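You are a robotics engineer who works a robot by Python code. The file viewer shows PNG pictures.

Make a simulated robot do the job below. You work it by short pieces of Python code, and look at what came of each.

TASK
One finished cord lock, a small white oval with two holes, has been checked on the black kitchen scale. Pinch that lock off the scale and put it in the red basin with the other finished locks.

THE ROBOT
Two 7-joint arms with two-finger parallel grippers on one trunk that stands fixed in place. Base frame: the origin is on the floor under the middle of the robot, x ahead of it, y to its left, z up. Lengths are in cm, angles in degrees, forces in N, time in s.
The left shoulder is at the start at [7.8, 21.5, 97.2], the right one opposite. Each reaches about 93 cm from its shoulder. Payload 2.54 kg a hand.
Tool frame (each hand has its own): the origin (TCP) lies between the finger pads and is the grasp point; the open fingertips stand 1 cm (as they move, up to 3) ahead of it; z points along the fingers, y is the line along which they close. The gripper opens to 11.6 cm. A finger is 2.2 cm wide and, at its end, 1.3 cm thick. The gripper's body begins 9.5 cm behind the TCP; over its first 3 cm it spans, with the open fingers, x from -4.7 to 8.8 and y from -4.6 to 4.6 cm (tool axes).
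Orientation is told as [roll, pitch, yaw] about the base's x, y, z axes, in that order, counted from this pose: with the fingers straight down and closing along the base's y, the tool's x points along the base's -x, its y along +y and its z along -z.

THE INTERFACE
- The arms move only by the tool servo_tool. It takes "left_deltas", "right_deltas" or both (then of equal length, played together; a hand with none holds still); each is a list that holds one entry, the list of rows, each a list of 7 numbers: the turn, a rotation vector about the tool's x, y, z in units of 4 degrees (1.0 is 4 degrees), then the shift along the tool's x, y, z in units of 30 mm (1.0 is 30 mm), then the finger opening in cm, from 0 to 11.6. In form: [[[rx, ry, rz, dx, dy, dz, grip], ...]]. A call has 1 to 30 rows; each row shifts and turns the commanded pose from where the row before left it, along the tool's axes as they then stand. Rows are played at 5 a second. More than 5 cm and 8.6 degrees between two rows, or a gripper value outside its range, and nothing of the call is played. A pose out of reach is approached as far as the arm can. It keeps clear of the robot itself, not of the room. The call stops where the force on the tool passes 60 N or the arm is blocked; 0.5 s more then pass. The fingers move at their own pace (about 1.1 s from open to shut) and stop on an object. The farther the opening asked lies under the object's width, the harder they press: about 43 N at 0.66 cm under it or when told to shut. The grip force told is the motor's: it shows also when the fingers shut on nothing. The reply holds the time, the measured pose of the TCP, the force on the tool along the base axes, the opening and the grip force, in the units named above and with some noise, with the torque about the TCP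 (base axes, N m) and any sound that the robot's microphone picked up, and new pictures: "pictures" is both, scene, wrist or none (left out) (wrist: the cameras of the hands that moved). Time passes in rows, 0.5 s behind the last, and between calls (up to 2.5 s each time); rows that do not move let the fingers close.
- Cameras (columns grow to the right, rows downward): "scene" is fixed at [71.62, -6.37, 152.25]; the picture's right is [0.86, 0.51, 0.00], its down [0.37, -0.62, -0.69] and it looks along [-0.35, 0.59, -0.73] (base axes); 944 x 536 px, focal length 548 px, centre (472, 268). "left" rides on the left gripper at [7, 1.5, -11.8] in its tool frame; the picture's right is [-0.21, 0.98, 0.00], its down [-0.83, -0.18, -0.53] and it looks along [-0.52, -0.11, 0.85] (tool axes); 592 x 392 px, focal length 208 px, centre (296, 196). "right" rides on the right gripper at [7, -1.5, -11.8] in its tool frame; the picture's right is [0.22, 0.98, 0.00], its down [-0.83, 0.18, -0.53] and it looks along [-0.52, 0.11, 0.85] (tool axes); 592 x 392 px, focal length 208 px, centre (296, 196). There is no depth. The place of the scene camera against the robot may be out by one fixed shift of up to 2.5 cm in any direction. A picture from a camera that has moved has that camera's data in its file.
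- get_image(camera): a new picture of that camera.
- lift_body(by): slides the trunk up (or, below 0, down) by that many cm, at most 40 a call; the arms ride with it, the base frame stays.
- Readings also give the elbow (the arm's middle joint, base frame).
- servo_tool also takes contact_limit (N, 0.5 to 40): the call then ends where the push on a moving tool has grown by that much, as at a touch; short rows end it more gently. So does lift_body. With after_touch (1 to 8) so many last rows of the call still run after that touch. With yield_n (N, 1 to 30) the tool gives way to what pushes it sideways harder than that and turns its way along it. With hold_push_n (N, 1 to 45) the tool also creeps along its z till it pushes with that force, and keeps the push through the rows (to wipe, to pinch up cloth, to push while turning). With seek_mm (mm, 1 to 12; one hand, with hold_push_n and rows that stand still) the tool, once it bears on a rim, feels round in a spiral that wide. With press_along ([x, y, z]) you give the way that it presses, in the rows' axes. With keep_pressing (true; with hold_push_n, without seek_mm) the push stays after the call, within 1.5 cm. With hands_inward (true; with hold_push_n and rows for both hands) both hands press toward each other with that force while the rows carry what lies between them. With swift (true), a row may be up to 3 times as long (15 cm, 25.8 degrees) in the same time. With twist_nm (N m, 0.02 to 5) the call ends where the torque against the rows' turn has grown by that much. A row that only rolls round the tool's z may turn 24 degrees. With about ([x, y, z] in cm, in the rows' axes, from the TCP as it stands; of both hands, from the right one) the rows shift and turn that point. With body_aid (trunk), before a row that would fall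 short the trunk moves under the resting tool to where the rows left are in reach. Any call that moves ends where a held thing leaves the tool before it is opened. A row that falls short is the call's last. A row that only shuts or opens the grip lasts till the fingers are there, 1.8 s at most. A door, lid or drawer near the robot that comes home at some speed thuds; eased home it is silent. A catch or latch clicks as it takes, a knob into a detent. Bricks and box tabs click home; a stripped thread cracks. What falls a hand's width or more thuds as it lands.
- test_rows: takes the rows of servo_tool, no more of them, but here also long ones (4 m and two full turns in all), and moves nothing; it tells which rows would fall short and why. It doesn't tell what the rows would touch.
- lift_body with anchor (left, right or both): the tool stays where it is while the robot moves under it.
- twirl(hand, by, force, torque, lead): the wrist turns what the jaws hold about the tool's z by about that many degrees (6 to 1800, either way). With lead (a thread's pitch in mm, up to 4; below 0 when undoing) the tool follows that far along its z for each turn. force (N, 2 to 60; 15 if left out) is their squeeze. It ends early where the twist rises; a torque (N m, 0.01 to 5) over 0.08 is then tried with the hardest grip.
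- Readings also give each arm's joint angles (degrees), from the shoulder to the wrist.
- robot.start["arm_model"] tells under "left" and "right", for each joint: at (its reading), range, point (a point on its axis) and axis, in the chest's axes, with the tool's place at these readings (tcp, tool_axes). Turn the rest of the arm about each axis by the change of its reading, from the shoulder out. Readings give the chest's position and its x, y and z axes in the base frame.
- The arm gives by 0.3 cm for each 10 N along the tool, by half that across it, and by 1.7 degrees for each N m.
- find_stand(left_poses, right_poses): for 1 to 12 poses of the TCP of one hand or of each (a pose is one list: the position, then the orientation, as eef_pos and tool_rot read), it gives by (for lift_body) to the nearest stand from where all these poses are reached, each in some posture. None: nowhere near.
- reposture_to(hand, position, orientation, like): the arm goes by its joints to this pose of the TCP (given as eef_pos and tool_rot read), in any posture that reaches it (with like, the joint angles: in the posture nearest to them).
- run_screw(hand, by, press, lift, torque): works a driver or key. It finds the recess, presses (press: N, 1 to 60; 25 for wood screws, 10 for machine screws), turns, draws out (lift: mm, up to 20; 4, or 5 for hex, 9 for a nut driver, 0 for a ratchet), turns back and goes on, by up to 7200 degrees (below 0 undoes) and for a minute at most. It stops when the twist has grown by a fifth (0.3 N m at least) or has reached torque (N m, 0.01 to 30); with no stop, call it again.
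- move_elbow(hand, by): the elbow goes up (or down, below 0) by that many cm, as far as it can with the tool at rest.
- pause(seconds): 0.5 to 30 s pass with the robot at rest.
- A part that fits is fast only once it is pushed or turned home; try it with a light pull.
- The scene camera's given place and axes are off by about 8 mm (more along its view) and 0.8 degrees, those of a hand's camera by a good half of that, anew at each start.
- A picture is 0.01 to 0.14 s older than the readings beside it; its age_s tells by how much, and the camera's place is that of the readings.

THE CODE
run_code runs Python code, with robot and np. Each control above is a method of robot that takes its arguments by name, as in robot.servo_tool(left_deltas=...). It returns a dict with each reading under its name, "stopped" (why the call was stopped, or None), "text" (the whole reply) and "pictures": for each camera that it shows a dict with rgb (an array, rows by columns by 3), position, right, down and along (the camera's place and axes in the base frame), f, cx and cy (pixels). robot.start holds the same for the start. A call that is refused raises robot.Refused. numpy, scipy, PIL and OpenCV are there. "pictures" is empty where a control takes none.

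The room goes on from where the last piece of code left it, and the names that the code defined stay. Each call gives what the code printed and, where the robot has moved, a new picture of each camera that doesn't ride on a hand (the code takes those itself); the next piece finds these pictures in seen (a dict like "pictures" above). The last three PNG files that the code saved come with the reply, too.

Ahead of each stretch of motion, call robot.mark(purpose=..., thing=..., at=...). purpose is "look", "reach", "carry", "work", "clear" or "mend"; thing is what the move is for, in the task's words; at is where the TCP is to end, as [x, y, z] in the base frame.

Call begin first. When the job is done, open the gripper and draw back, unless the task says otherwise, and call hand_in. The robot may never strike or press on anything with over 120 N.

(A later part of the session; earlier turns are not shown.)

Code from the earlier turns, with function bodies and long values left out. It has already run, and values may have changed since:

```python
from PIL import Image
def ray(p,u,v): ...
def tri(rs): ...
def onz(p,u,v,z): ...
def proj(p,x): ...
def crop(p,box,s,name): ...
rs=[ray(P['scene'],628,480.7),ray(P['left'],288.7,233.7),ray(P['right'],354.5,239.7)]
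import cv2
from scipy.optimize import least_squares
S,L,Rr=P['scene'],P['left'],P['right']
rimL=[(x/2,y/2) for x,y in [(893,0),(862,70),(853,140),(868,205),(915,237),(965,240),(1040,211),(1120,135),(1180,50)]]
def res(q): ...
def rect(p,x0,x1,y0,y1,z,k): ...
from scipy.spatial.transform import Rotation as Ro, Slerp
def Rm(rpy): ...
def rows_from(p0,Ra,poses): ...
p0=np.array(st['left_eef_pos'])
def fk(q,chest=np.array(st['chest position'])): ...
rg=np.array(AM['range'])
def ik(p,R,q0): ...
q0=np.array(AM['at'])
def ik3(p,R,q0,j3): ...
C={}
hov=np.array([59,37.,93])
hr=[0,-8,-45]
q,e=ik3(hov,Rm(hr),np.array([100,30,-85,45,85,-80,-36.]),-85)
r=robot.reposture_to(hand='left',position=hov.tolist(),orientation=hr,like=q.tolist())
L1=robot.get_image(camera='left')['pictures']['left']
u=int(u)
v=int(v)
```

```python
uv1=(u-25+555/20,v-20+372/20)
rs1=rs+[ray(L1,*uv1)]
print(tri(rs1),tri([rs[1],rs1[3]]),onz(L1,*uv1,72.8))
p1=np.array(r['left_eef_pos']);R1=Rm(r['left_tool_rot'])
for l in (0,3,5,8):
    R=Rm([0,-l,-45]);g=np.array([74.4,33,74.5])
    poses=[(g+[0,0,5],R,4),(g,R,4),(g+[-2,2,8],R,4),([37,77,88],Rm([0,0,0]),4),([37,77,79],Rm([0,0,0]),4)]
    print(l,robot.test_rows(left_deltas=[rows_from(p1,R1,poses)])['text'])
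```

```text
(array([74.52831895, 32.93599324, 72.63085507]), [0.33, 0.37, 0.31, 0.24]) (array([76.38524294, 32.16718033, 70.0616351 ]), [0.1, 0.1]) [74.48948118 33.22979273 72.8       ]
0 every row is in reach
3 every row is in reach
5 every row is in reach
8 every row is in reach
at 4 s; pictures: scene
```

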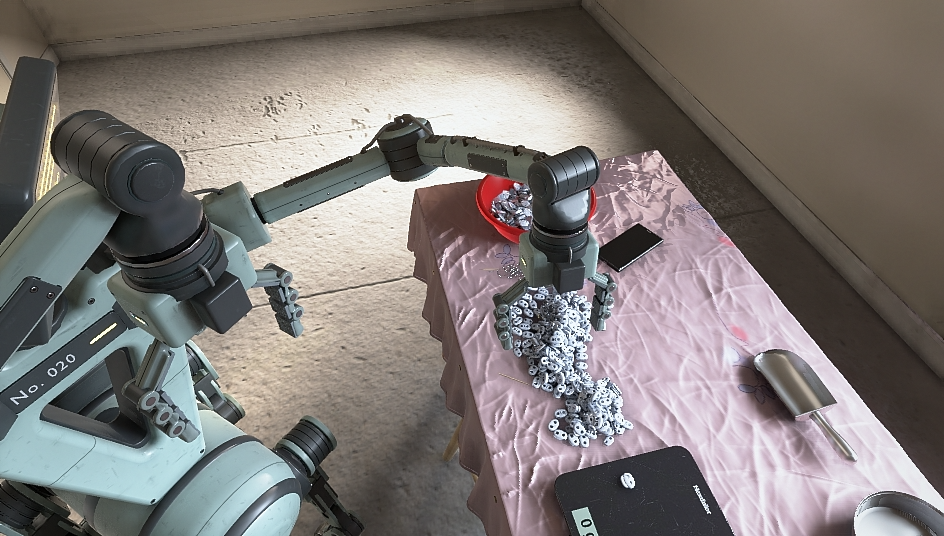

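```python
def ease(n): 
    t=np.arange(1,n+1)/n;return t*t*(3-2*t)
def bez(ctrl,s):
    c=[np.array(x,float) for x in ctrl]
    while len(c)>1:c=[a+(b-a)*s for a,b in zip(c,c[1:])]
    return c[0]
def glide(r,ctrl,rpy,g0,g1,n):
    p=np.array(r['left_eef_pos']);R=Rm(r['left_tool_rot'])
    sl=Slerp([0,1],Ro.from_matrix([R,Rm(rpy)]))
    return rows_from(p,R,[(bez([p]+ctrl,s),sl(s).as_matrix(),g0+(g1-g0)*s) for s in ease(n)])
tgt=[74.3,33.1,79.0]
rows=glide(r,[[72,33.7,87],tgt],[0,-3,-45],11.6,4.0,11)
robot.mark(purpose='reach',thing='finished cord lock on the scale',at=tgt)
r=robot.servo_tool(left_deltas=[rows]);print(r['text'])
g=robot.get_image(camera='left');L2=g['pictures']['left']
Image.fromarray(L2['rgb']).resize((1184,784),Image.BICUBIC).save('l.png')
print(proj(L2,[74.5,33.1,72.8]))
crop(L2,(236,95,376,215),8,'a.png')
```

```text
clock: 6.9
left_eef_pos: [74.12, 32.98, 78.92]
left_tool_rot: [-0.1, -2.8, -45.1]
left_contact_force: [0.9, 0.3, 1.0]
left_torque: [0.03, -0.01, -0.01]
left_grip_width: 3.92
left_grip_force: 0.1
left_joint angles: [93.0, 27.9, -85.2, 35.1, 88.2, -93.6, -37.9]
left_elbow: [39.52, 35.9, 99.29]
right_eef_pos: [40.2, 6.22, 108.87]
right_tool_rot: [0.0, 0.1, 0.1]
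right_contact_force: [-0.6, 0.1, 0.6]
right_torque: [0.0, -0.01, -0.01]
right_grip_width: 11.59
right_grip_force: 0.1
right_joint angles: [123.1, 7.2, -70.8, 80.7, -58.0, 115.0, -93.5]
right_elbow: [36.68, -24.06, 117.3]
left joints allow a turn about the tool's z of: [130.0, -210.0]
trunk travel left (down, up): [-20.9, 8.0]
chest position: [4.81, -0.02, 97.34]
chest axes: [[1.0, 0.0, -0.0001], [0.0, 1.0, 0.0], [0.0001, 0.0, 1.0]]
[298.84148327 157.22458897]
at 7 s; pictures: scene, l.png, a.png
```

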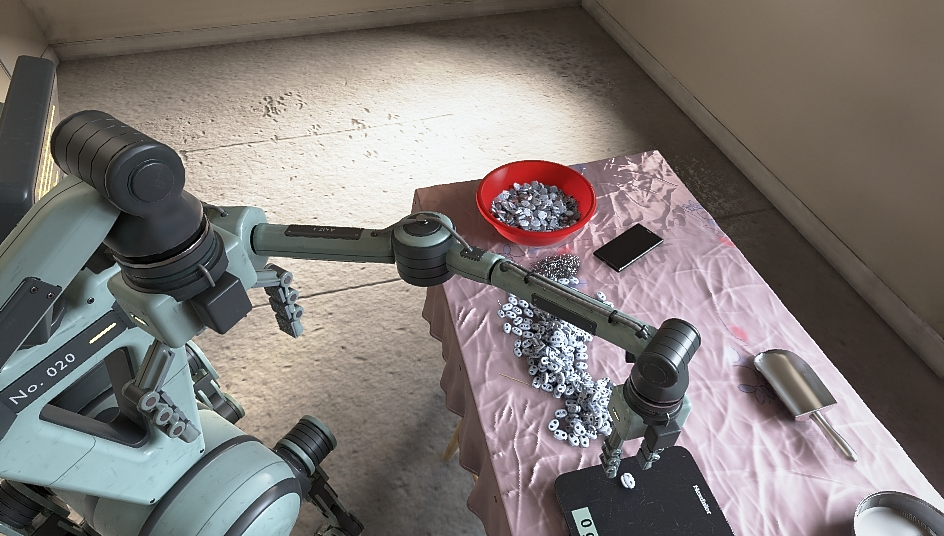

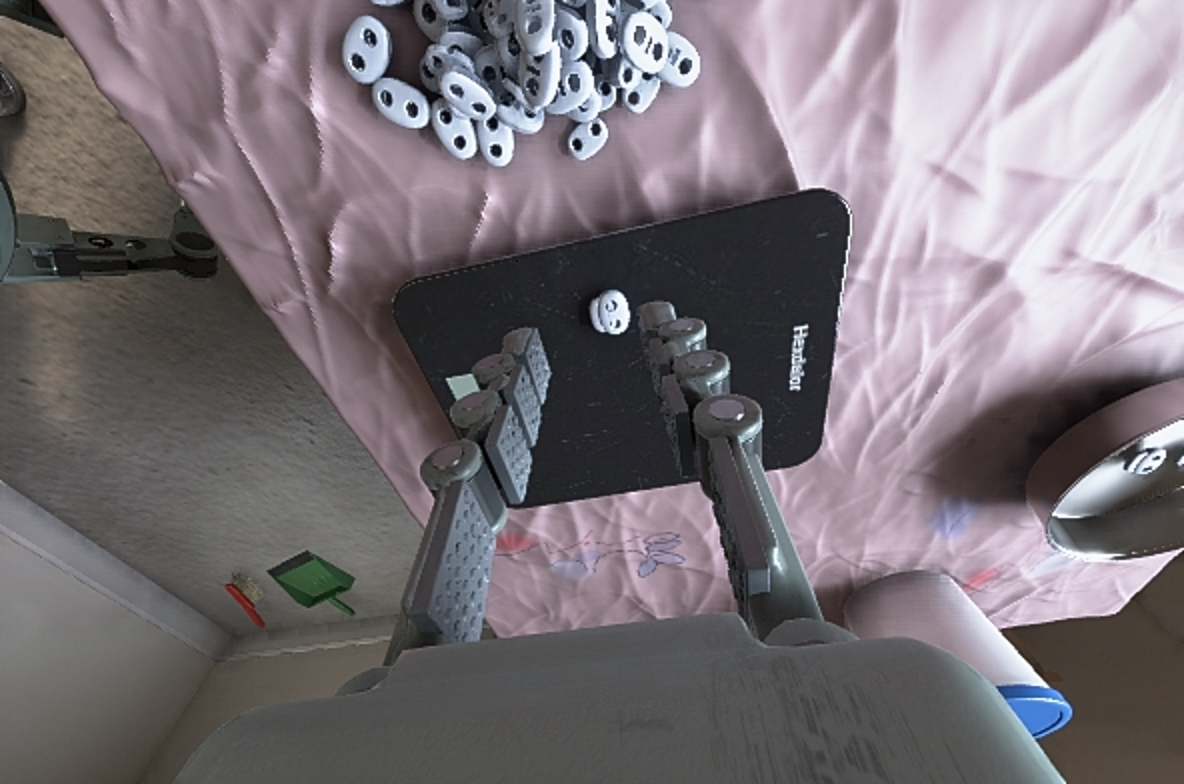

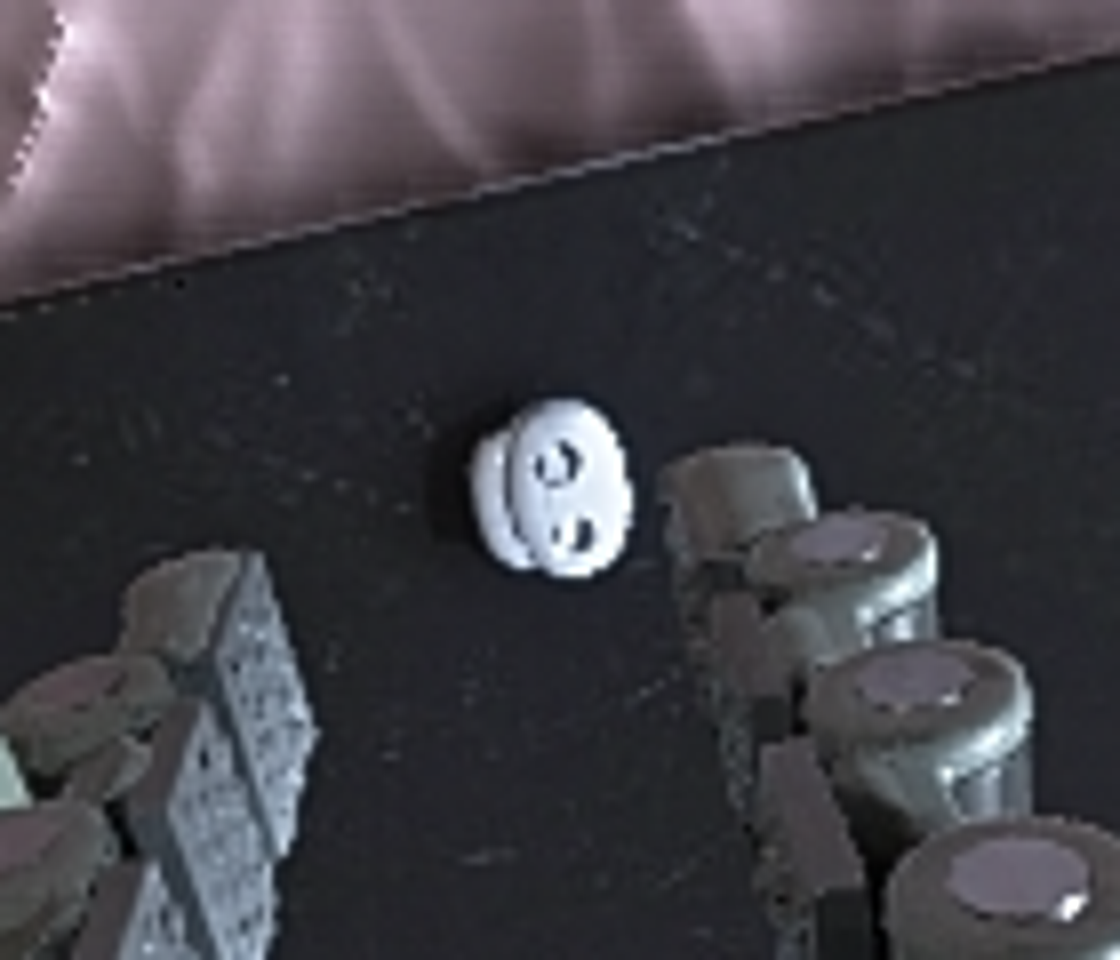

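```python
p2=np.array(g['left_eef_pos']) if 'left_eef_pos' in g else np.array(r['left_eef_pos'])
R2=Rm(g['left_tool_rot'] if 'left_tool_rot' in g else r['left_tool_rot'])
print(g.keys(),p2,{k:v for k,v in L2.items() if k!='rgb'})
print('cam in tool',R2.T@(L2['position']-p2))
c2=lambda x,y:(236+x/8,95+y/8)
def toolray(uv):
    o,d=ray(L2,*uv);return R2.T@(o-p2),R2.T@d
for z in (1.5,2,2.5,3):
    out=[]
    for uv in (c2(258,552),c2(318,735),c2(665,468)):
        o,d=toolray(uv);out.append((o+d*(z-o[2])/d[2]).round(2))
    print(z,out)
uv2=c2(553,492)
r2=ray(L2,*uv2)
print(tri(rs1+[r2]),tri([rs1[3],r2]),tri([rs1[1],rs1[3],r2]),tri([rs1[0],r2]))
for z in (72,72.5,73):
    x=onz(L2,*uv2,z);print(z,x.round(2),(R2.T@(x-p2)).round(2))
    for nm,a,b in (('holes',c2(559,463),c2(575,536)),('long',c2(560,398),c2(580,578)),('short',c2(472,505),c2(632,478))):
        A,B=onz(L2,*a,z),onz(L2,*b,z);d=B-A;print('  ',nm,np.linalg.norm(d).round(2),np.degrees(np.arctan2(d[1],d[0])).round(1))
# scale top via logo and display
print('logo',tri([ray(S,520+912/5,400+499/5),ray(L,305,254.2),ray(L2,798/2,358/2)]))
print('disp',tri([ray(S,520+340/5,400+534/5),ray(L,265.6,227.2),ray(Rr,339.7,227.5),ray(L1,636/2,369/2),ray(L2,471/2,373/2)]),tri([ray(L1,636/2,369/2),ray(L2,471/2,373/2)]))
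Image.fromarray(np.hstack([rect(p,71.5,77.5,30,36,72.7,90) for p in (S,L2)])).save('l.png')
S2=seen['scene'];crop(S2,(580,420,690,505),10,'a.png')
for y in (-1.96,1.96):
  for z in (2,3): print(y,z,((proj(S2,p2+R2@np.array([-1.1,y,z]))-[580,420])*10).round())
```

```text
dict_keys(['stopped', 'text', 'taken', 'pictures']) [74.12 32.98 78.92] {'position': array([69.91, 39.56, 90.3 ]), 'right': array([0.8441, 0.5362, 0.0087]), 'down': array([ 0.4356, -0.6949,  0.5722]), 'along': array([ 0.3129, -0.4792, -0.82  ]), 'f': 207.7, 'cx': 296.0, 'cy': 196.0, 'age_s': 0.035}
cam in tool [  7.06757279   1.64203281 -11.74214814]
1.5 [array([ 1.89, -1.46,  1.5 ]), array([ 0.03, -1.44,  1.5 ]), array([1.88, 2.07, 1.5 ])]
2 [array([ 1.69, -1.58,  2.  ]), array([-0.23, -1.55,  2.  ]), array([1.68, 2.09, 2.  ])]
2.5 [array([ 1.49, -1.69,  2.5 ]), array([-0.5 , -1.67,  2.5 ]), array([1.49, 2.1 , 2.5 ])]
3 [array([ 1.3 , -1.81,  3.  ]), array([-0.76, -1.79,  3.  ]), array([1.29, 2.12, 3.  ])]
(array([74.73256229, 33.03703318, 72.42593836]), [0.41, 0.5, 0.28, 0.06, 0.44]) (array([75.32557703, 32.89339747, 71.51005509]), [0.11, 0.11]) (array([75.55861411, 32.58635659, 71.03173709]), [0.26, 0.1, 0.26]) (array([74.72491799, 33.36713831, 72.68676716]), [0.25, 0.25])
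72 [75.18 33.18 72.  ] [-0.26  0.9   6.94]
   holes 0.96 -44.5
   long 2.32 -49.9
   short 1.92 42.5
72.5 [75.03 33.36 72.5 ] [-0.06  0.92  6.43]
   holes 0.94 -44.5
   long 2.25 -49.9
   short 1.87 42.5
73 [74.89 33.53 73.  ] [0.14 0.94 5.92]
   holes 0.91 -44.5
   long 2.19 -49.9
   short 1.81 42.5
logo (array([84.46423384, 36.0702865 , 72.26397366]), [0.26, 0.44, 0.22])
disp (array([70.94409586, 26.77784921, 72.26647687]), [0.18, 0.36, 0.27, 0.26, 0.05]) (array([70.85660313, 27.16093855, 72.69489241]), [0.1, 0.1])
-1.96 2 [418. 603.]
-1.96 3 [405. 636.]
1.96 2 [677. 536.]
1.96 3 [662. 569.]
at 7 s; pictures: l.png, a.png
```

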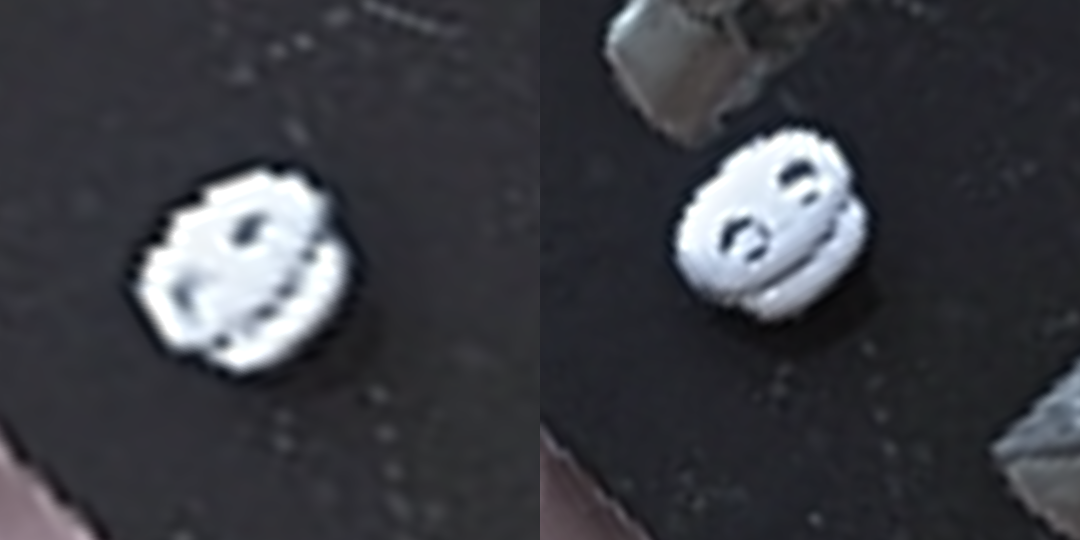

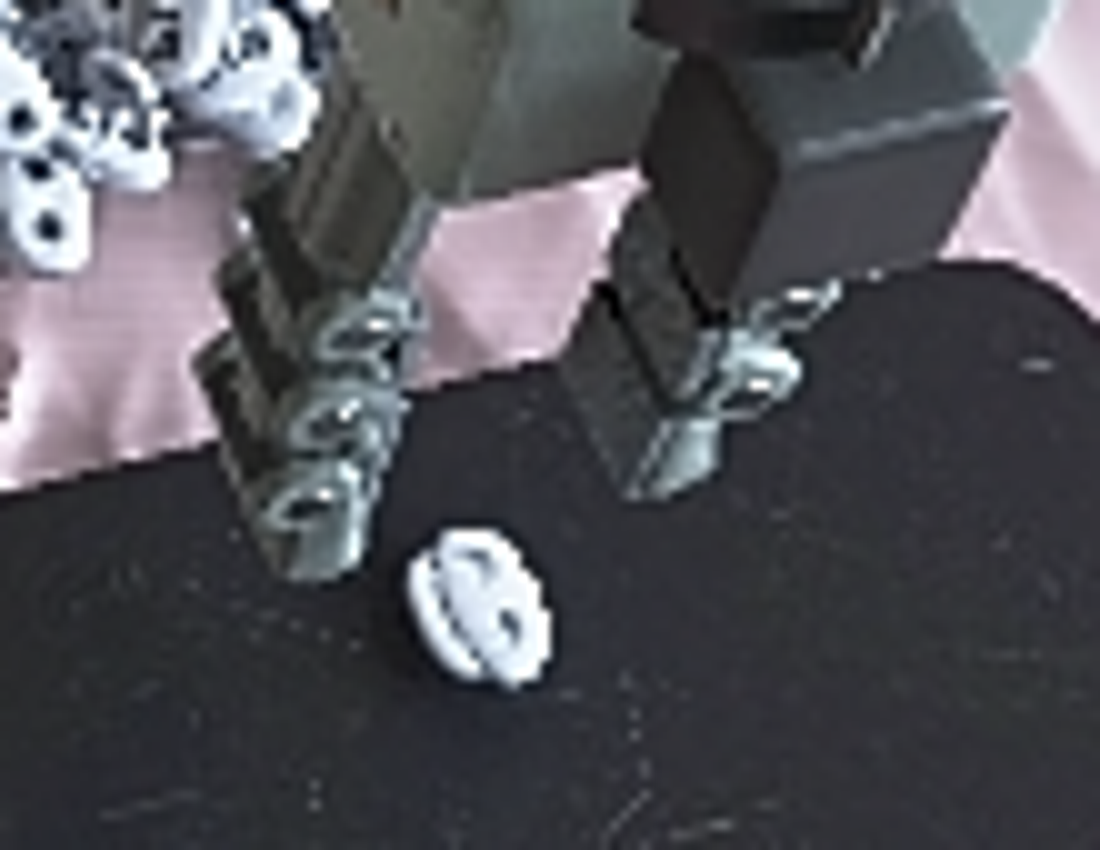

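```python
off=R2@np.array([0.27,0.16,0.0])
for du,dv in ((4.4,6.5),(4.4,5.5)):
    x,e=tri([ray(S2,628+du,480.7+dv),(r2[0]-off,r2[1])]);print(x.round(2),e,(R2.T@(x-p2)).round(2))
for k in range(3):
    Lk=robot.get_image(camera='left')['pictures']['left'];print(Lk['position'])
```

```text
[75.3  32.94 72.12] [0.08, 0.08] [-0.53  0.82  6.83]
[75.25 32.99 72.29] [0.08, 0.08] [-0.46  0.82  6.65]
[69.91 39.56 90.3 ]
[69.91 39.56 90.3 ]
[69.91 39.56 90.3 ]
at 7 s; pictures: none, as the robot has not moved
```

```python
rows=[]
lat=np.diff(np.r_[0,ease(5)])
for i,(w,dz) in enumerate(zip(lat,[.35,.45,.45,.45,.5])):
    rows.append([0,0,0,-0.42*w/3,0.78*w/3,dz/3,3.2])
for dz in [.45,.35,.25]+[.12]*11:
    rows.append([0,0,0,0,0,dz/3,3.2])
rows.append([0,0,0,0,0,-0.15/3,3.2])
print(sum(x[5] for x in rows)*3)
robot.mark(purpose='reach',thing='finished cord lock on the scale',at=[75.1,33.1,75.0])
r=robot.servo_tool(left_deltas=[rows],contact_limit=3,after_touch=1,pictures='wrist');print(r['text'])
L3=r['pictures']['left'];crop(L3,(236,115,376,235),8,'a.png')
S3=robot.get_image(camera='scene')['pictures']['scene'];crop(S3,(580,430,690,515),10,'l.png')
```

```text
4.42
clock: 11.4
left_eef_pos: [75.22, 33.16, 74.85]
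left_tool_rot: [0.0, -2.7, -45.1]
left_contact_force: [-0.6, -0.9, -0.5]
left_torque: [-0.02, -0.02, 0.0]
left_grip_width: 3.2
left_grip_force: 0.0
left_joint angles: [89.5, 24.8, -84.5, 28.8, 87.0, -90.1, -41.3]
left_elbow: [40.5, 34.59, 97.32]
right_eef_pos: [40.19, 6.22, 108.87]
right_tool_rot: [0.0, 0.1, 0.1]
right_contact_force: [0.3, 0.4, 0.6]
right_torque: [0.0, 0.03, 0.0]
right_grip_width: 11.59
right_grip_force: 0.0
right_joint angles: [123.1, 7.2, -70.7, 80.7, -58.0, 115.1, -93.5]
right_elbow: [36.68, -24.06, 117.3]
left joints allow a turn about the tool's z of: [130.0, -210.0]
trunk travel left (down, up): [-21.0, 7.9]
chest position: [4.81, -0.02, 97.34]
chest axes: [[1.0, 0.0, 0.0], [0.0, 1.0, 0.0], [0.0, 0.0, 1.0]]
stopped in row 20 (left hand): the force on the tool changed by as much as was asked; the commanded pose now lies on the row's line, as far along as the tool got
at 11 s; pictures: scene, a.png, l.png
```

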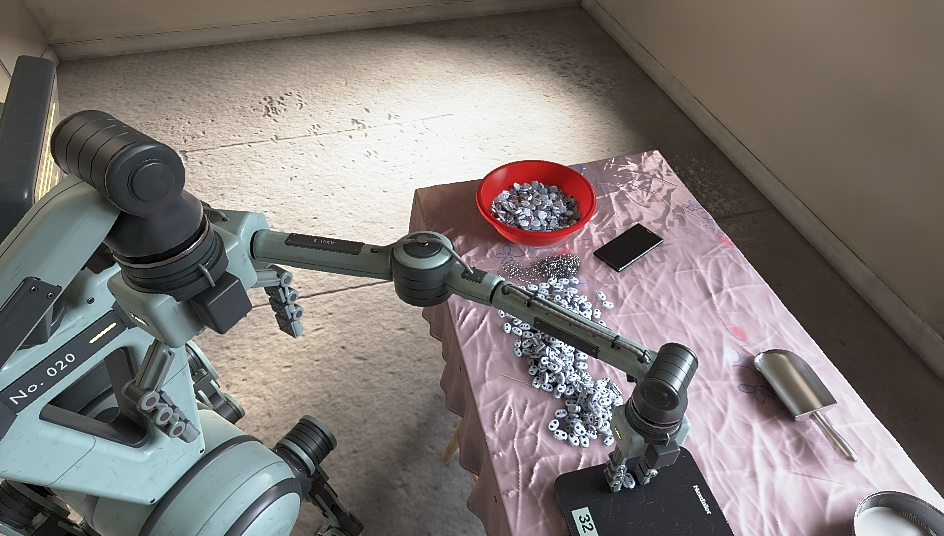

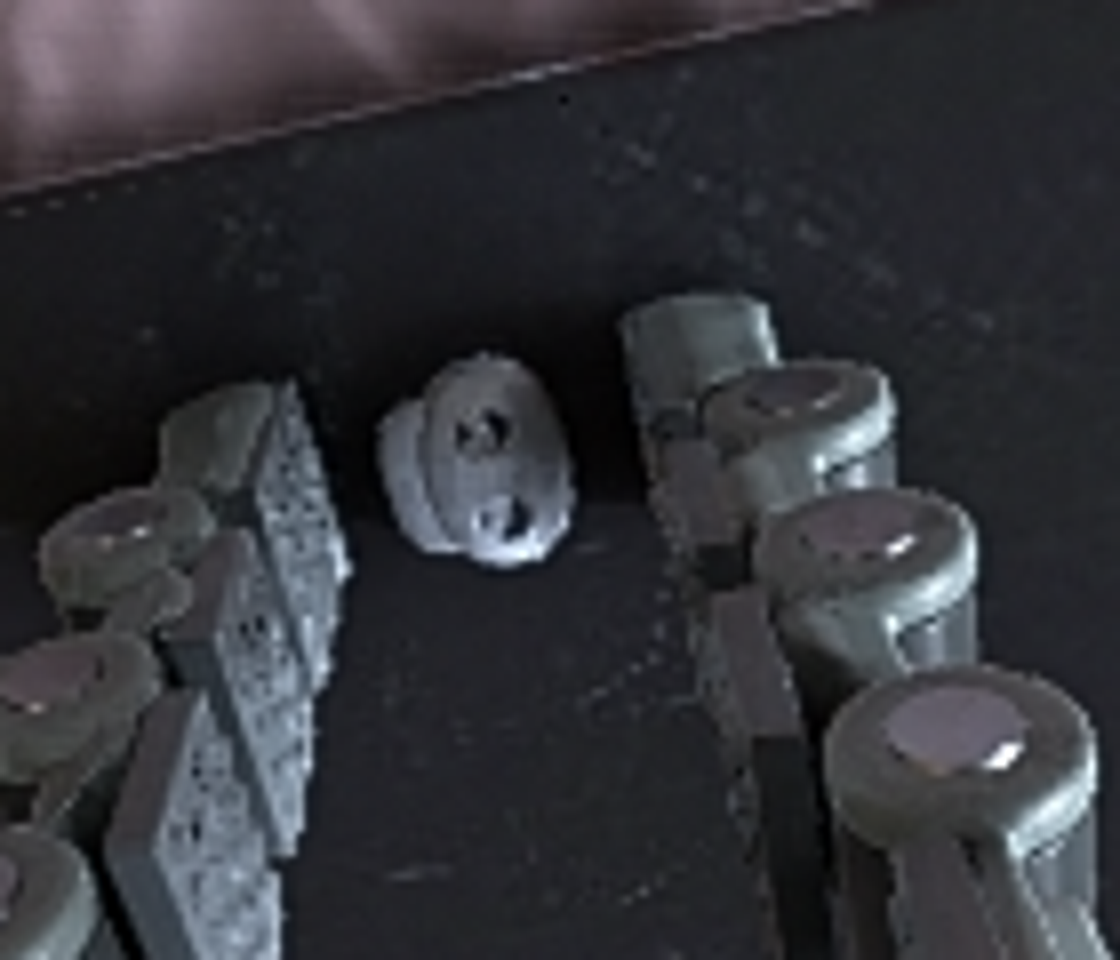

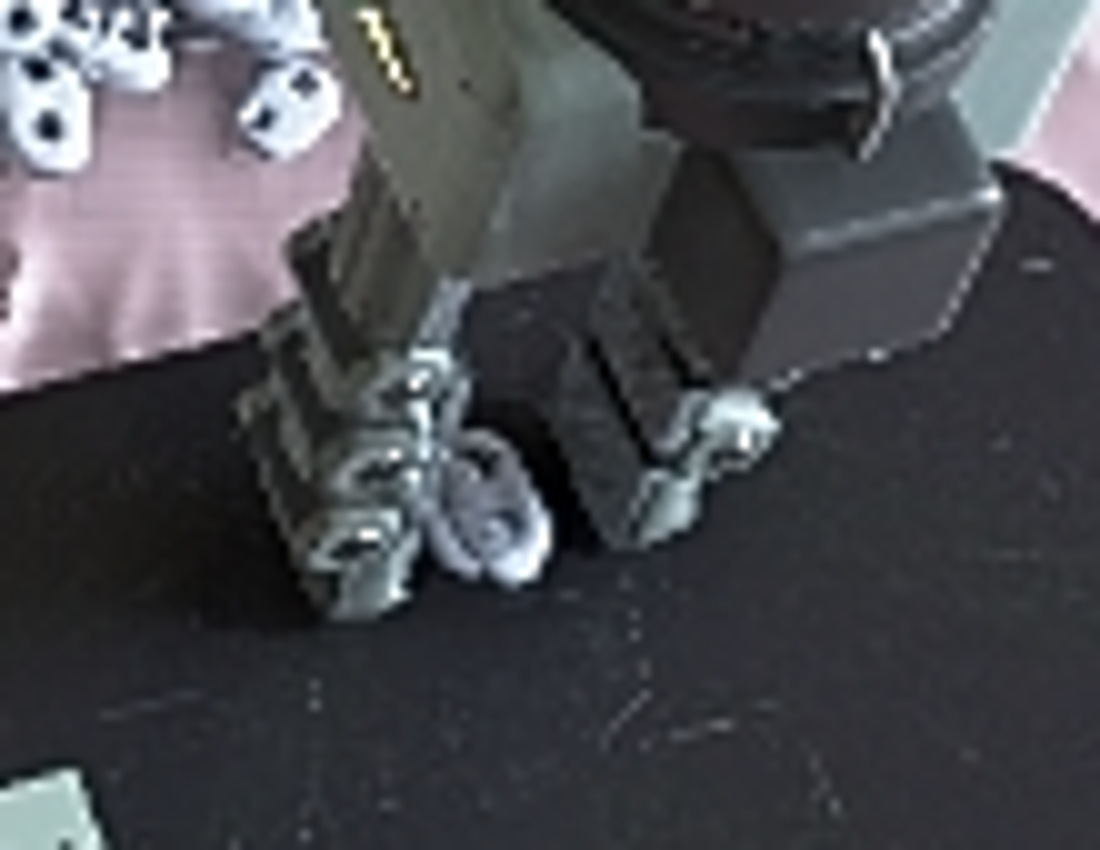

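```python
robot.mark(purpose='reach',thing='finished cord lock on the scale',at=[75.2,33.2,74.9])
rows=[[0,0,0,0,0,-0.02/3,2.5],[0,0,0,0,0,-0.02/3,2.0],[0,0,0,0,0,0,1.5],[0,0,0,0,0,0,1.5]]
r=robot.servo_tool(left_deltas=[rows],pictures='wrist')
print({k:r[k] for k in r if k.startswith('left') or k=='stopped'})
L4=r['pictures']['left'];crop(L4,(236,115,376,235),8,'a.png')
S4=robot.get_image(camera='scene')['pictures']['scene'];crop(S4,(560,430,690,536),8,'l.png')
```

```text
{'stopped': None, 'left_eef_pos': [75.22, 33.29, 74.8], 'left_tool_rot': [0.0, -2.7, -45.0], 'left_contact_force': [0.3, -0.1, 0.2], 'left_mean force': [0.28, -0.27, -0.15], 'left_torque': [0.0, 0.0, 0.0], 'left_grip_width': 1.63, 'left_grip_force': 4.9, 'left_joint angles': [89.4, 25.1, -84.4, 29.4, 86.9, -90.1, -40.9], 'left_elbow': [40.3, 34.46, 97.12], "left joints allow a turn about the tool's z of": [130.0, -210.0]}
at 13 s; pictures: scene, a.png, l.png
```

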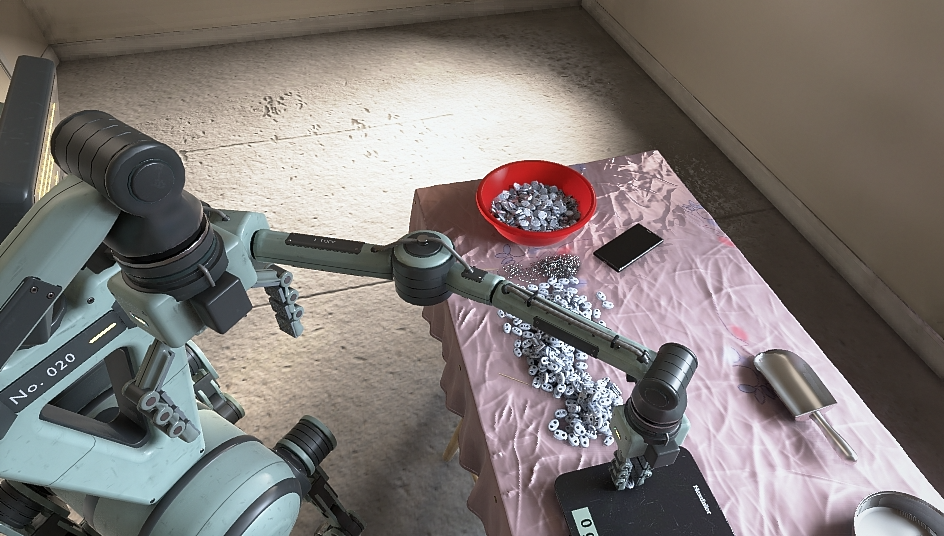

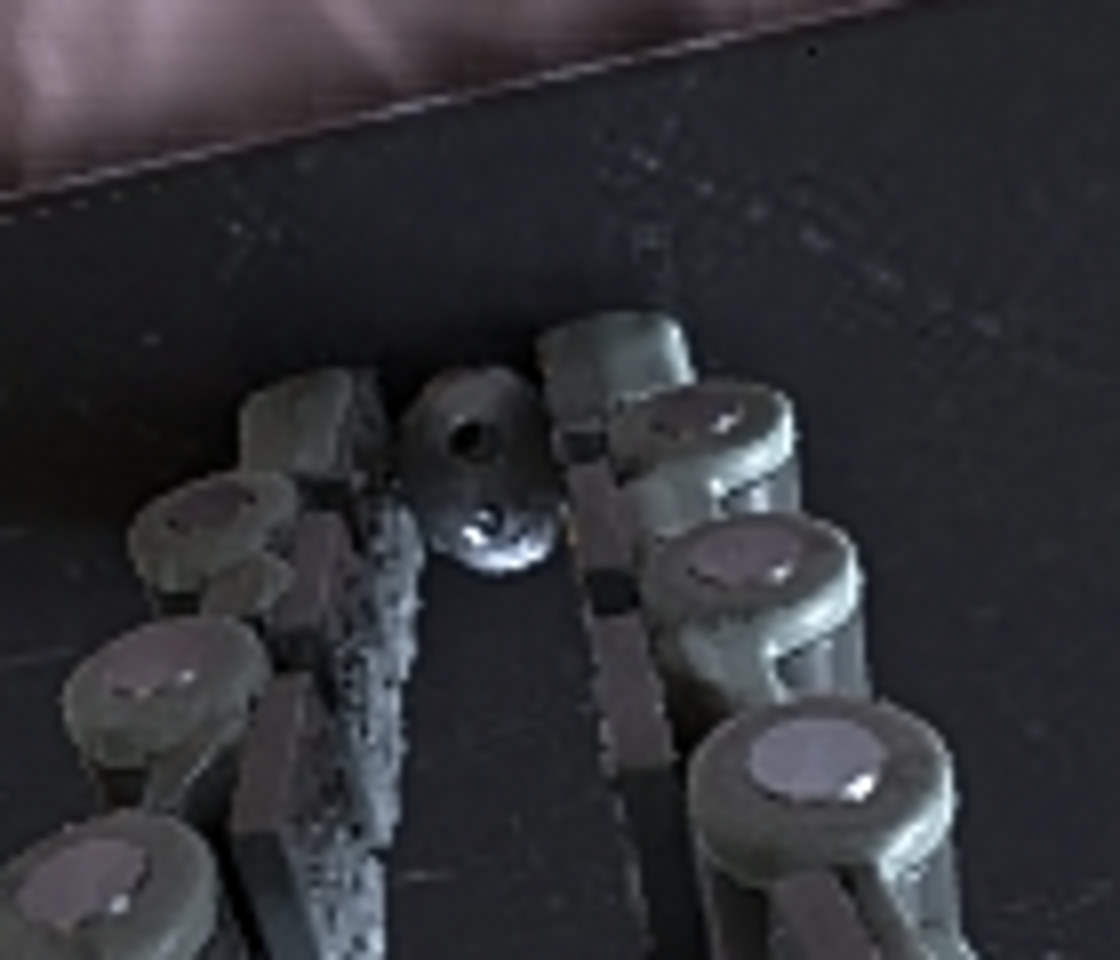

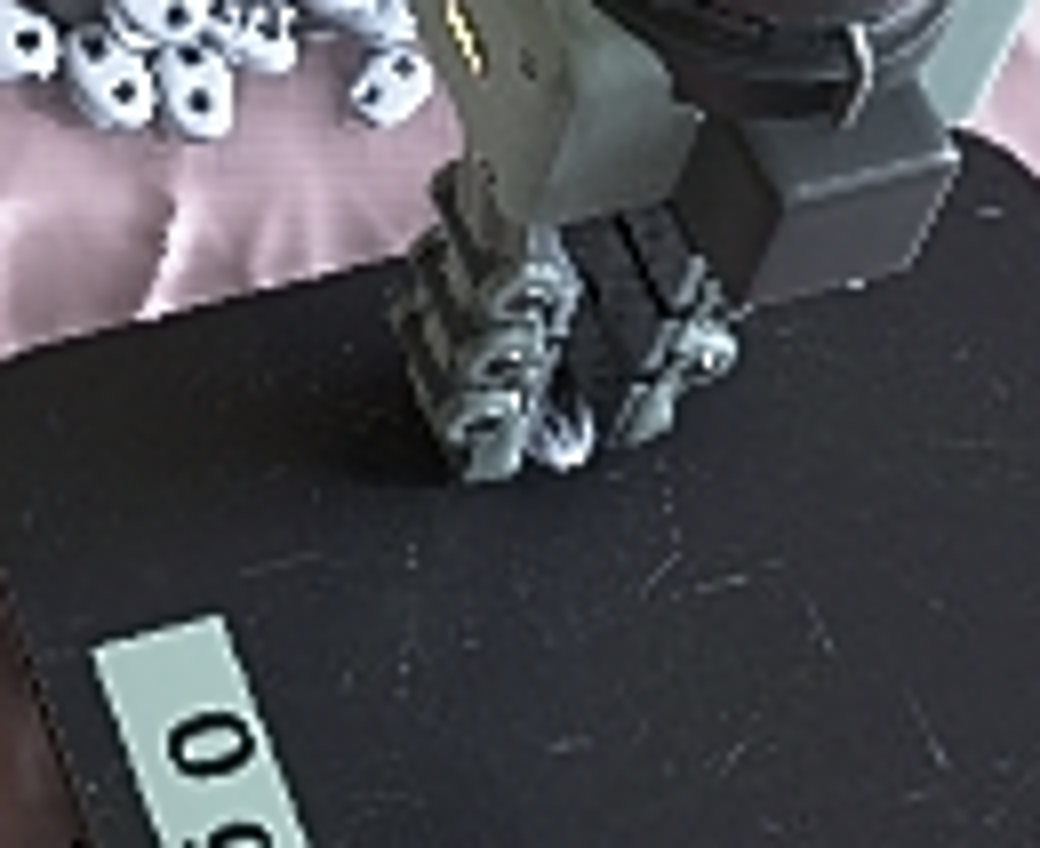

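```python
tgt=[73.8,34.3,81.0]
rows=glide(r,[[75.2,33.3,78.5],tgt],[0,-2.7,-44],1.5,1.5,6)
robot.mark(purpose='carry',thing='finished cord lock',at=tgt)
r=robot.servo_tool(left_deltas=[rows],pictures='wrist')
print({k:r[k] for k in r if k.startswith('left') or k=='stopped'})
L5=r['pictures']['left'];crop(L5,(236,115,376,235),8,'a.png')
S5=robot.get_image(camera='scene')['pictures']['scene'];crop(S5,(560,410,690,516),8,'l.png')
tg=[38,75.8,87.0]
rows=glide(r,[[69,39.5,90],[48,65,91],tg],[0,0,-5],1.5,1.5,20)
print(robot.test_rows(left_deltas=[rows])['text'],max(np.linalg.norm(x[3:6])*3 for x in rows))
```

```text
{'stopped': None, 'left_eef_pos': [73.6, 34.25, 80.96], 'left_tool_rot': [0.2, -2.8, -44.2], 'left_contact_force': [-0.6, -0.2, -0.6], 'left_torque': [0.02, 0.04, 0.0], 'left_grip_width': 1.63, 'left_grip_force': 4.8, 'left_joint angles': [94.0, 29.4, -82.6, 36.3, 86.1, -96.0, -37.2], 'left_elbow': [39.33, 36.89, 99.89], "left joints allow a turn about the tool's z of": [130.0, -210.0]}
every row is in reach 4.973702044790109
at 14 s; pictures: scene, a.png, l.png
```

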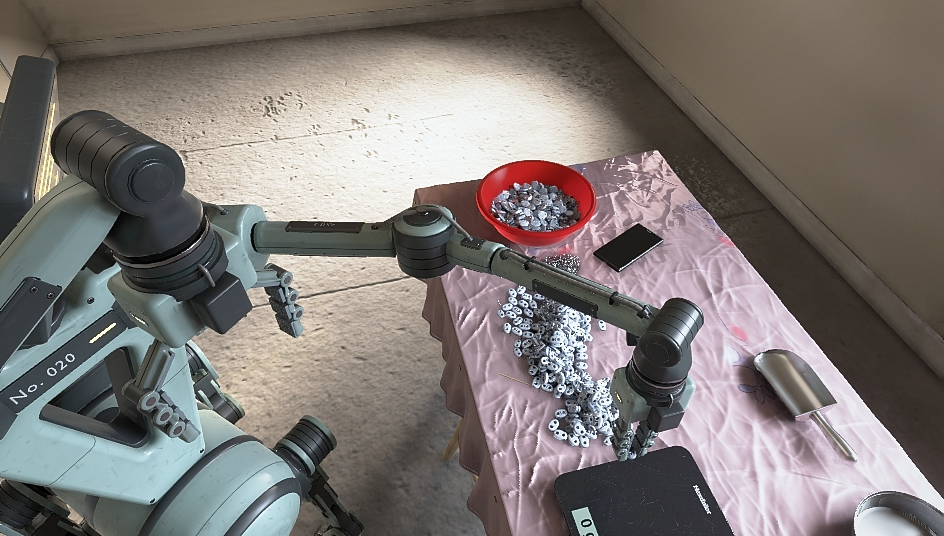

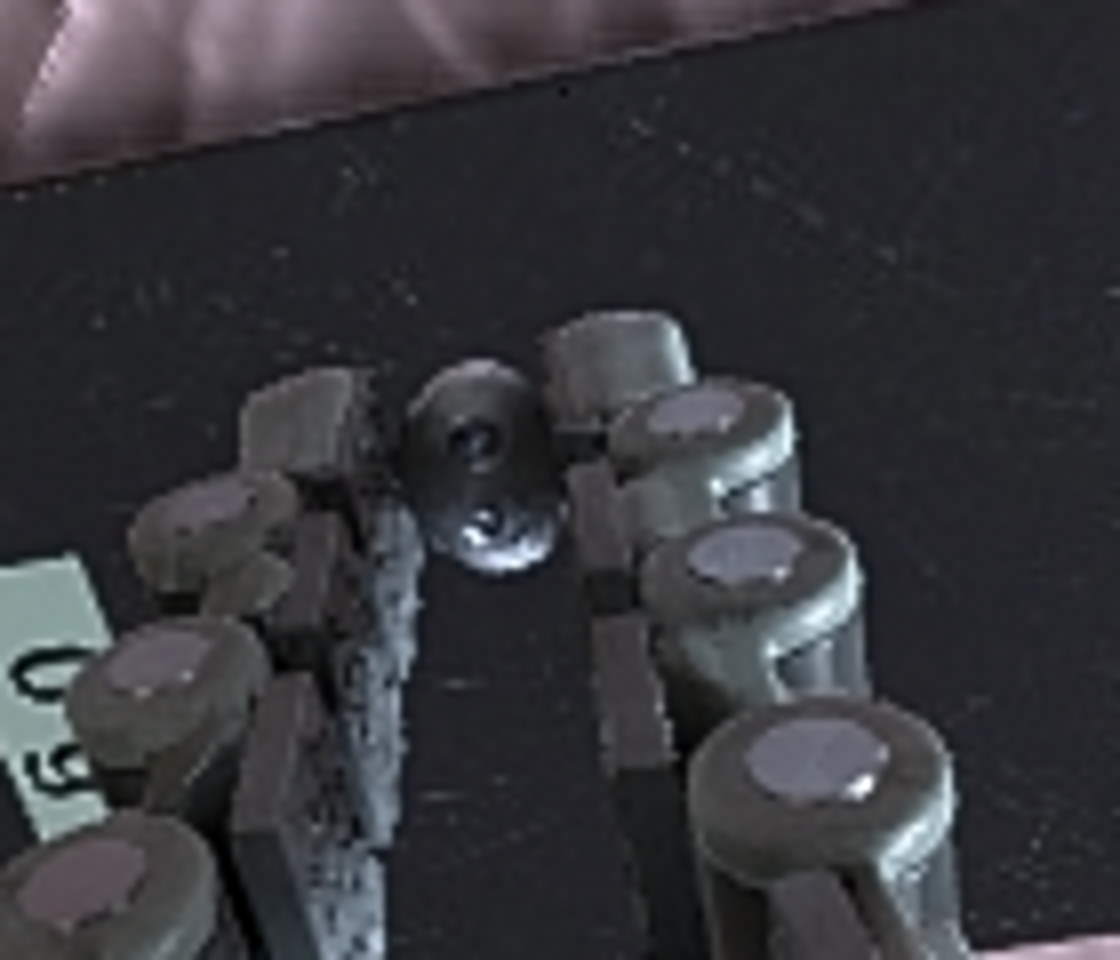

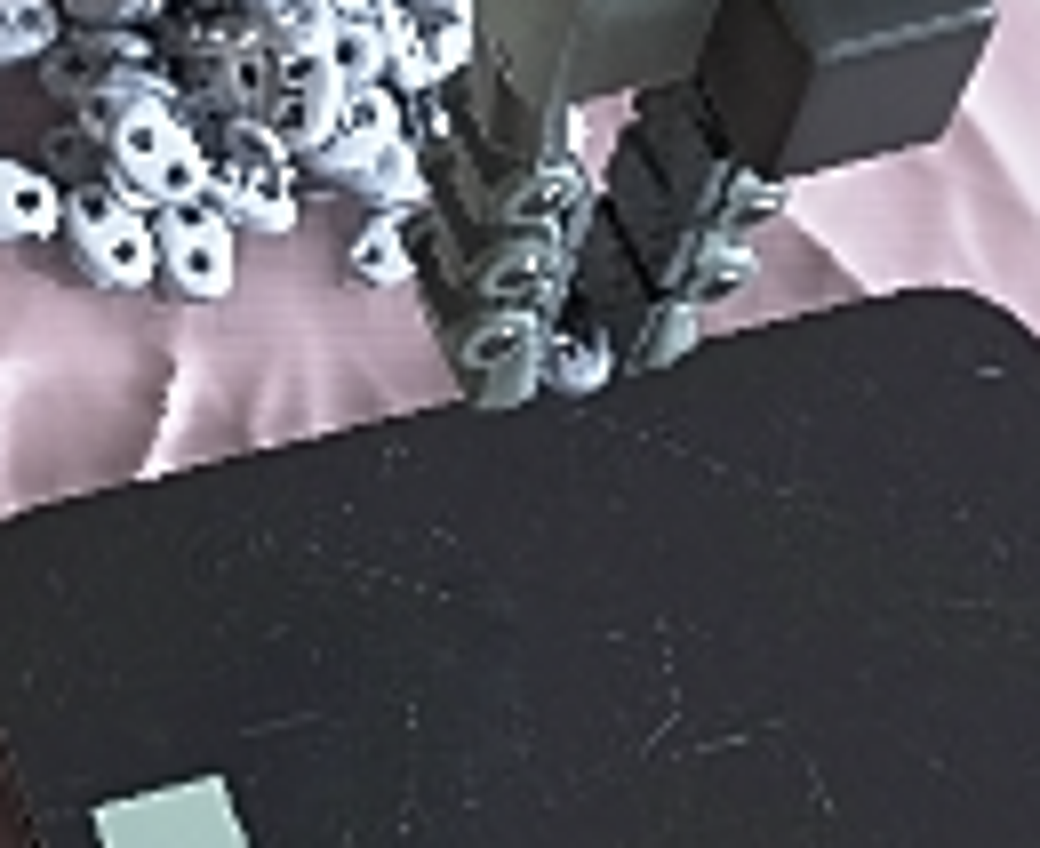

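```python
rows=glide(r,[[69,39.5,90],[48,65,91],tg],[0,0,-5],1.5,1.5,22)
robot.mark(purpose='carry',thing='finished cord lock to the red basin',at=tg)
r=robot.servo_tool(left_deltas=[rows],pictures='wrist')
print({k:r[k] for k in r if k.startswith('left') or k=='stopped'})
L6=robot.get_image(camera='left')['pictures']['left'];Image.fromarray(L6['rgb']).resize((1184,784),Image.BICUBIC).save('l.png')
S6=robot.get_image(camera='scene')['pictures']['scene'];crop(S6,(460,110,620,260),6,'a.png')
```

```text
{'stopped': None, 'left_eef_pos': [38.04, 75.78, 86.84], 'left_tool_rot': [-0.3, -0.2, -5.0], 'left_contact_force': [-0.4, 0.0, 0.6], 'left_torque': [0.01, 0.02, 0.0], 'left_grip_width': 1.63, 'left_grip_force': 4.7, 'left_joint angles': [103.7, 84.9, -78.4, 53.0, 75.6, -110.8, -39.2], 'left_elbow': [12.76, 56.08, 98.57], "left joints allow a turn about the tool's z of": [130.0, -210.0]}
at 19 s; pictures: scene, l.png, a.png
```

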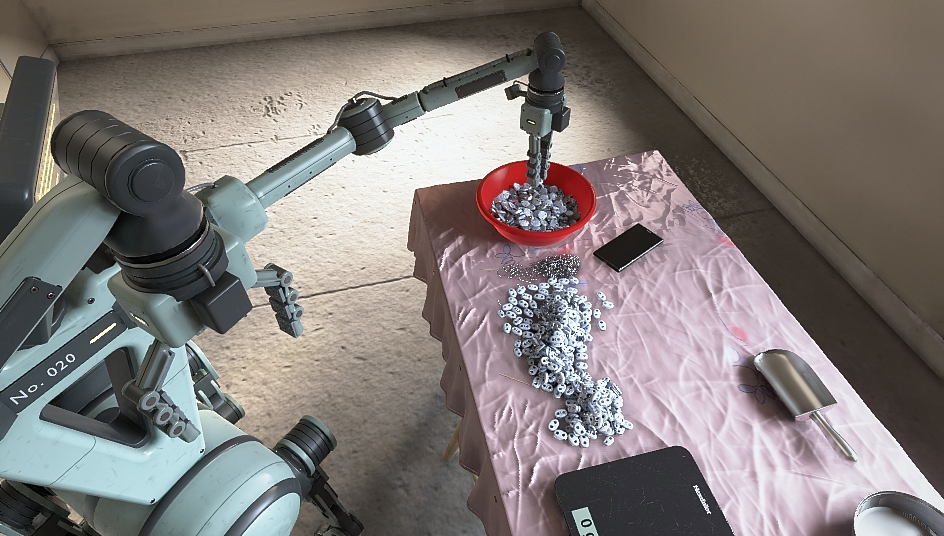

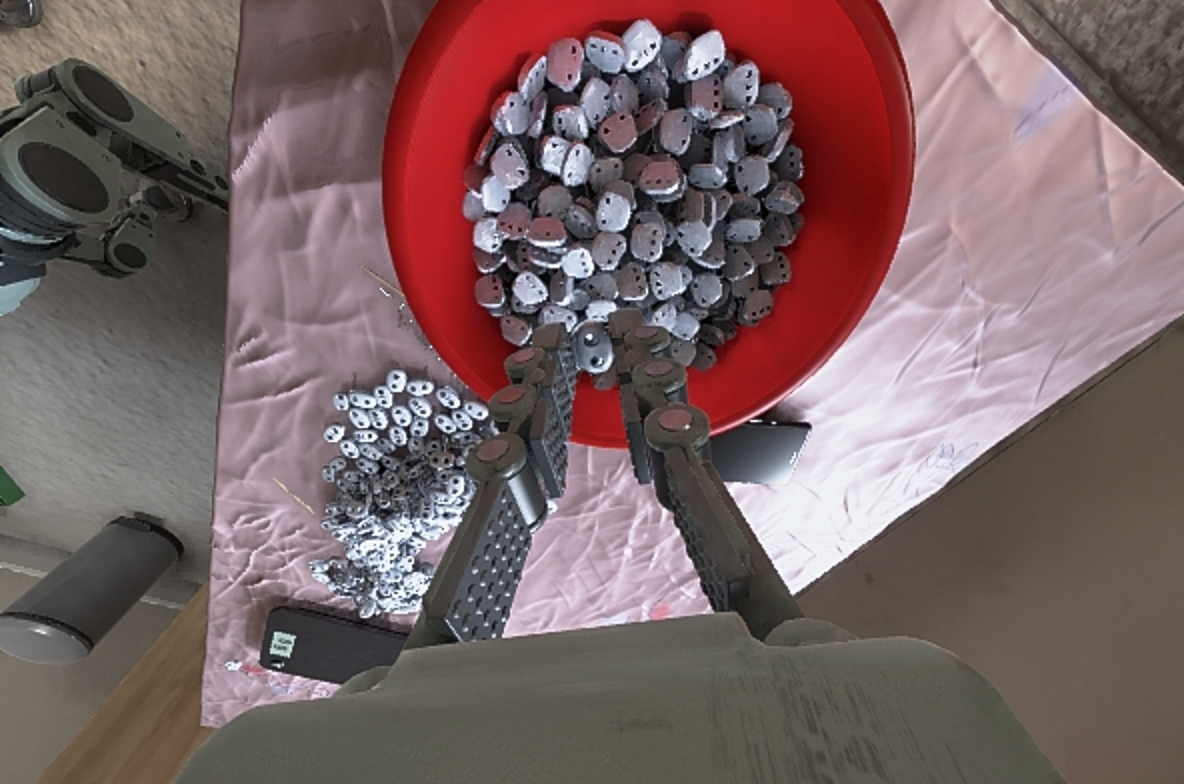

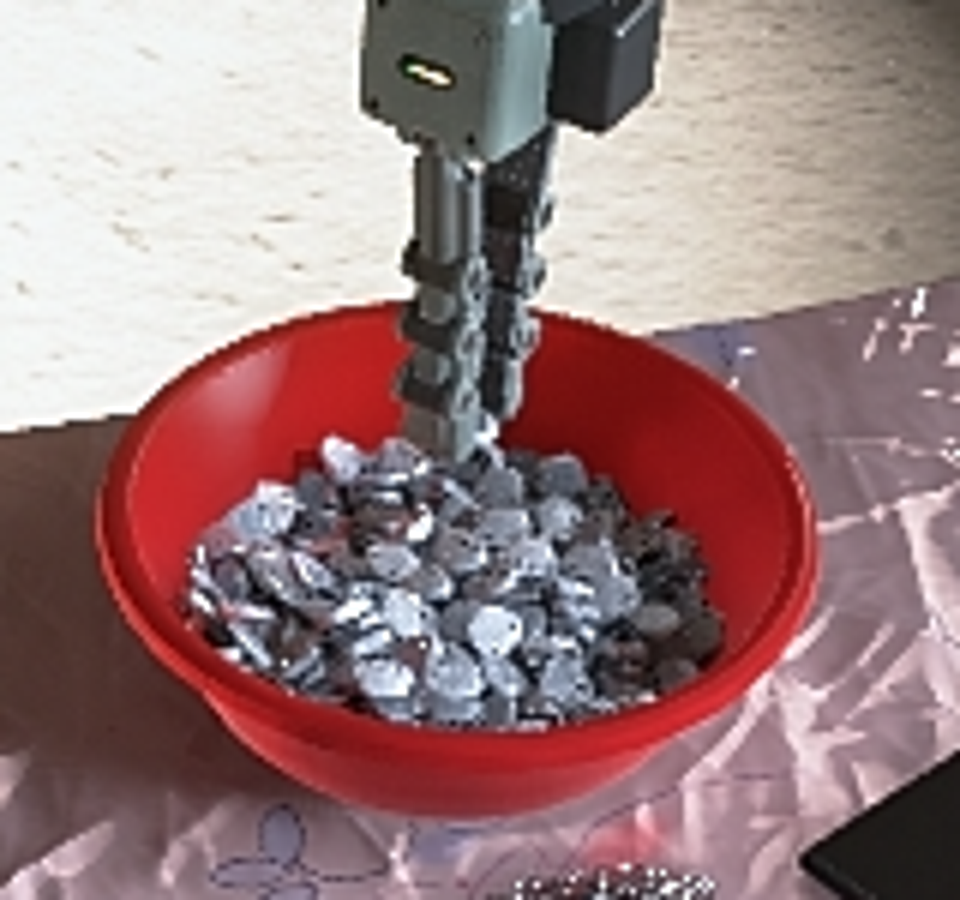

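```python
rim6=[(x/2,y/2) for x,y in [(437,0),(395,85),(382,180),(398,275),(445,360),(600,447),(760,415),(850,330),(900,235),(914,140),(900,50)]]
def res(q):
    return [np.hypot(*(onz(p,u,v,q[2])[:2]-q[:2]))-q[3] for p,pts in ((L6,rim6),(L,rimL)) for u,v in pts]
s=least_squares(res,[37,77,79,12]);print(s.x.round(1),np.abs(s.fun).max().round(2))
print(tri([ray(L,957/2,130/2),ray(L6,577/2,262/2)]),tri([ray(S6,460+495/6+4,110+632/6+4),ray(L6,577/2,262/2)]))
pp=np.array(r['left_eef_pos']);print(proj(S6,pp-[0,0,2.6]),(460+480/6,110+435/6))
# plane sweep
def gr(a):
    a=a[...,1].astype('f4');return cv2.GaussianBlur(a,(0,0),1.5)-cv2.GaussianBlur(a,(0,0),12)
zs=np.arange(71,80,.2);sc=[]
for z in zs:
    a,b=[gr(rect(p,29,45,69,85,z,10)) for p in (L,L6)]
    f=lambda x:cv2.GaussianBlur(x,(0,0),10)
    sc.append(f(a*b)/np.sqrt(f(a*a)*f(b*b)+1e-6))
sc=np.array(sc);Z=zs[sc.argmax(0)]
np.set_printoptions(linewidth=160)
print(Z[20:150:20,20:150:20].round(1));print(sc.max(0)[20:150:20,20:150:20].round(1))
Image.fromarray(np.hstack([rect(p,27,47,67,87,75,28) for p in (L,L6)])).save('a.png')
```

```text
[37.1 78.3 76.4 12.9] 0.98
(array([38.58607196, 75.10994801, 75.03341997]), [1.65, 1.65]) (array([38.67395018, 75.81853869, 74.76622217]), [1.89, 1.89])
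[538.71710807 183.59344474] (540.0, 182.5)
[[74.  74.6 74.6 75.2 75.6 75.6 72.6]
 [73.8 74.4 74.8 75.  74.8 74.2 74. ]
 [73.8 74.4 74.8 75.  74.8 74.6 74.4]
 [73.4 74.2 74.6 74.8 74.6 74.6 74.6]
 [73.  73.6 74.2 74.4 74.8 74.6 73.2]
 [72.4 72.6 73.4 73.8 73.6 73.8 73.6]
 [71.  72.4 78.  73.8 73.8 74.  74.4]]
[[0.6 0.8 0.6 0.2 0.6 0.4 0.3]
 [0.6 0.6 0.7 0.6 0.6 0.4 0.5]
 [0.4 0.5 0.7 0.7 0.7 0.7 0.7]
 [0.4 0.7 0.7 0.8 0.8 0.8 0.8]
 [0.6 0.7 0.7 0.8 0.6 0.5 0.7]
 [0.4 0.5 0.3 0.6 0.7 0.7 0.7]
 [0.2 0.3 0.2 0.3 0.6 0.7 0.7]]
at 19 s; pictures: a.png
```

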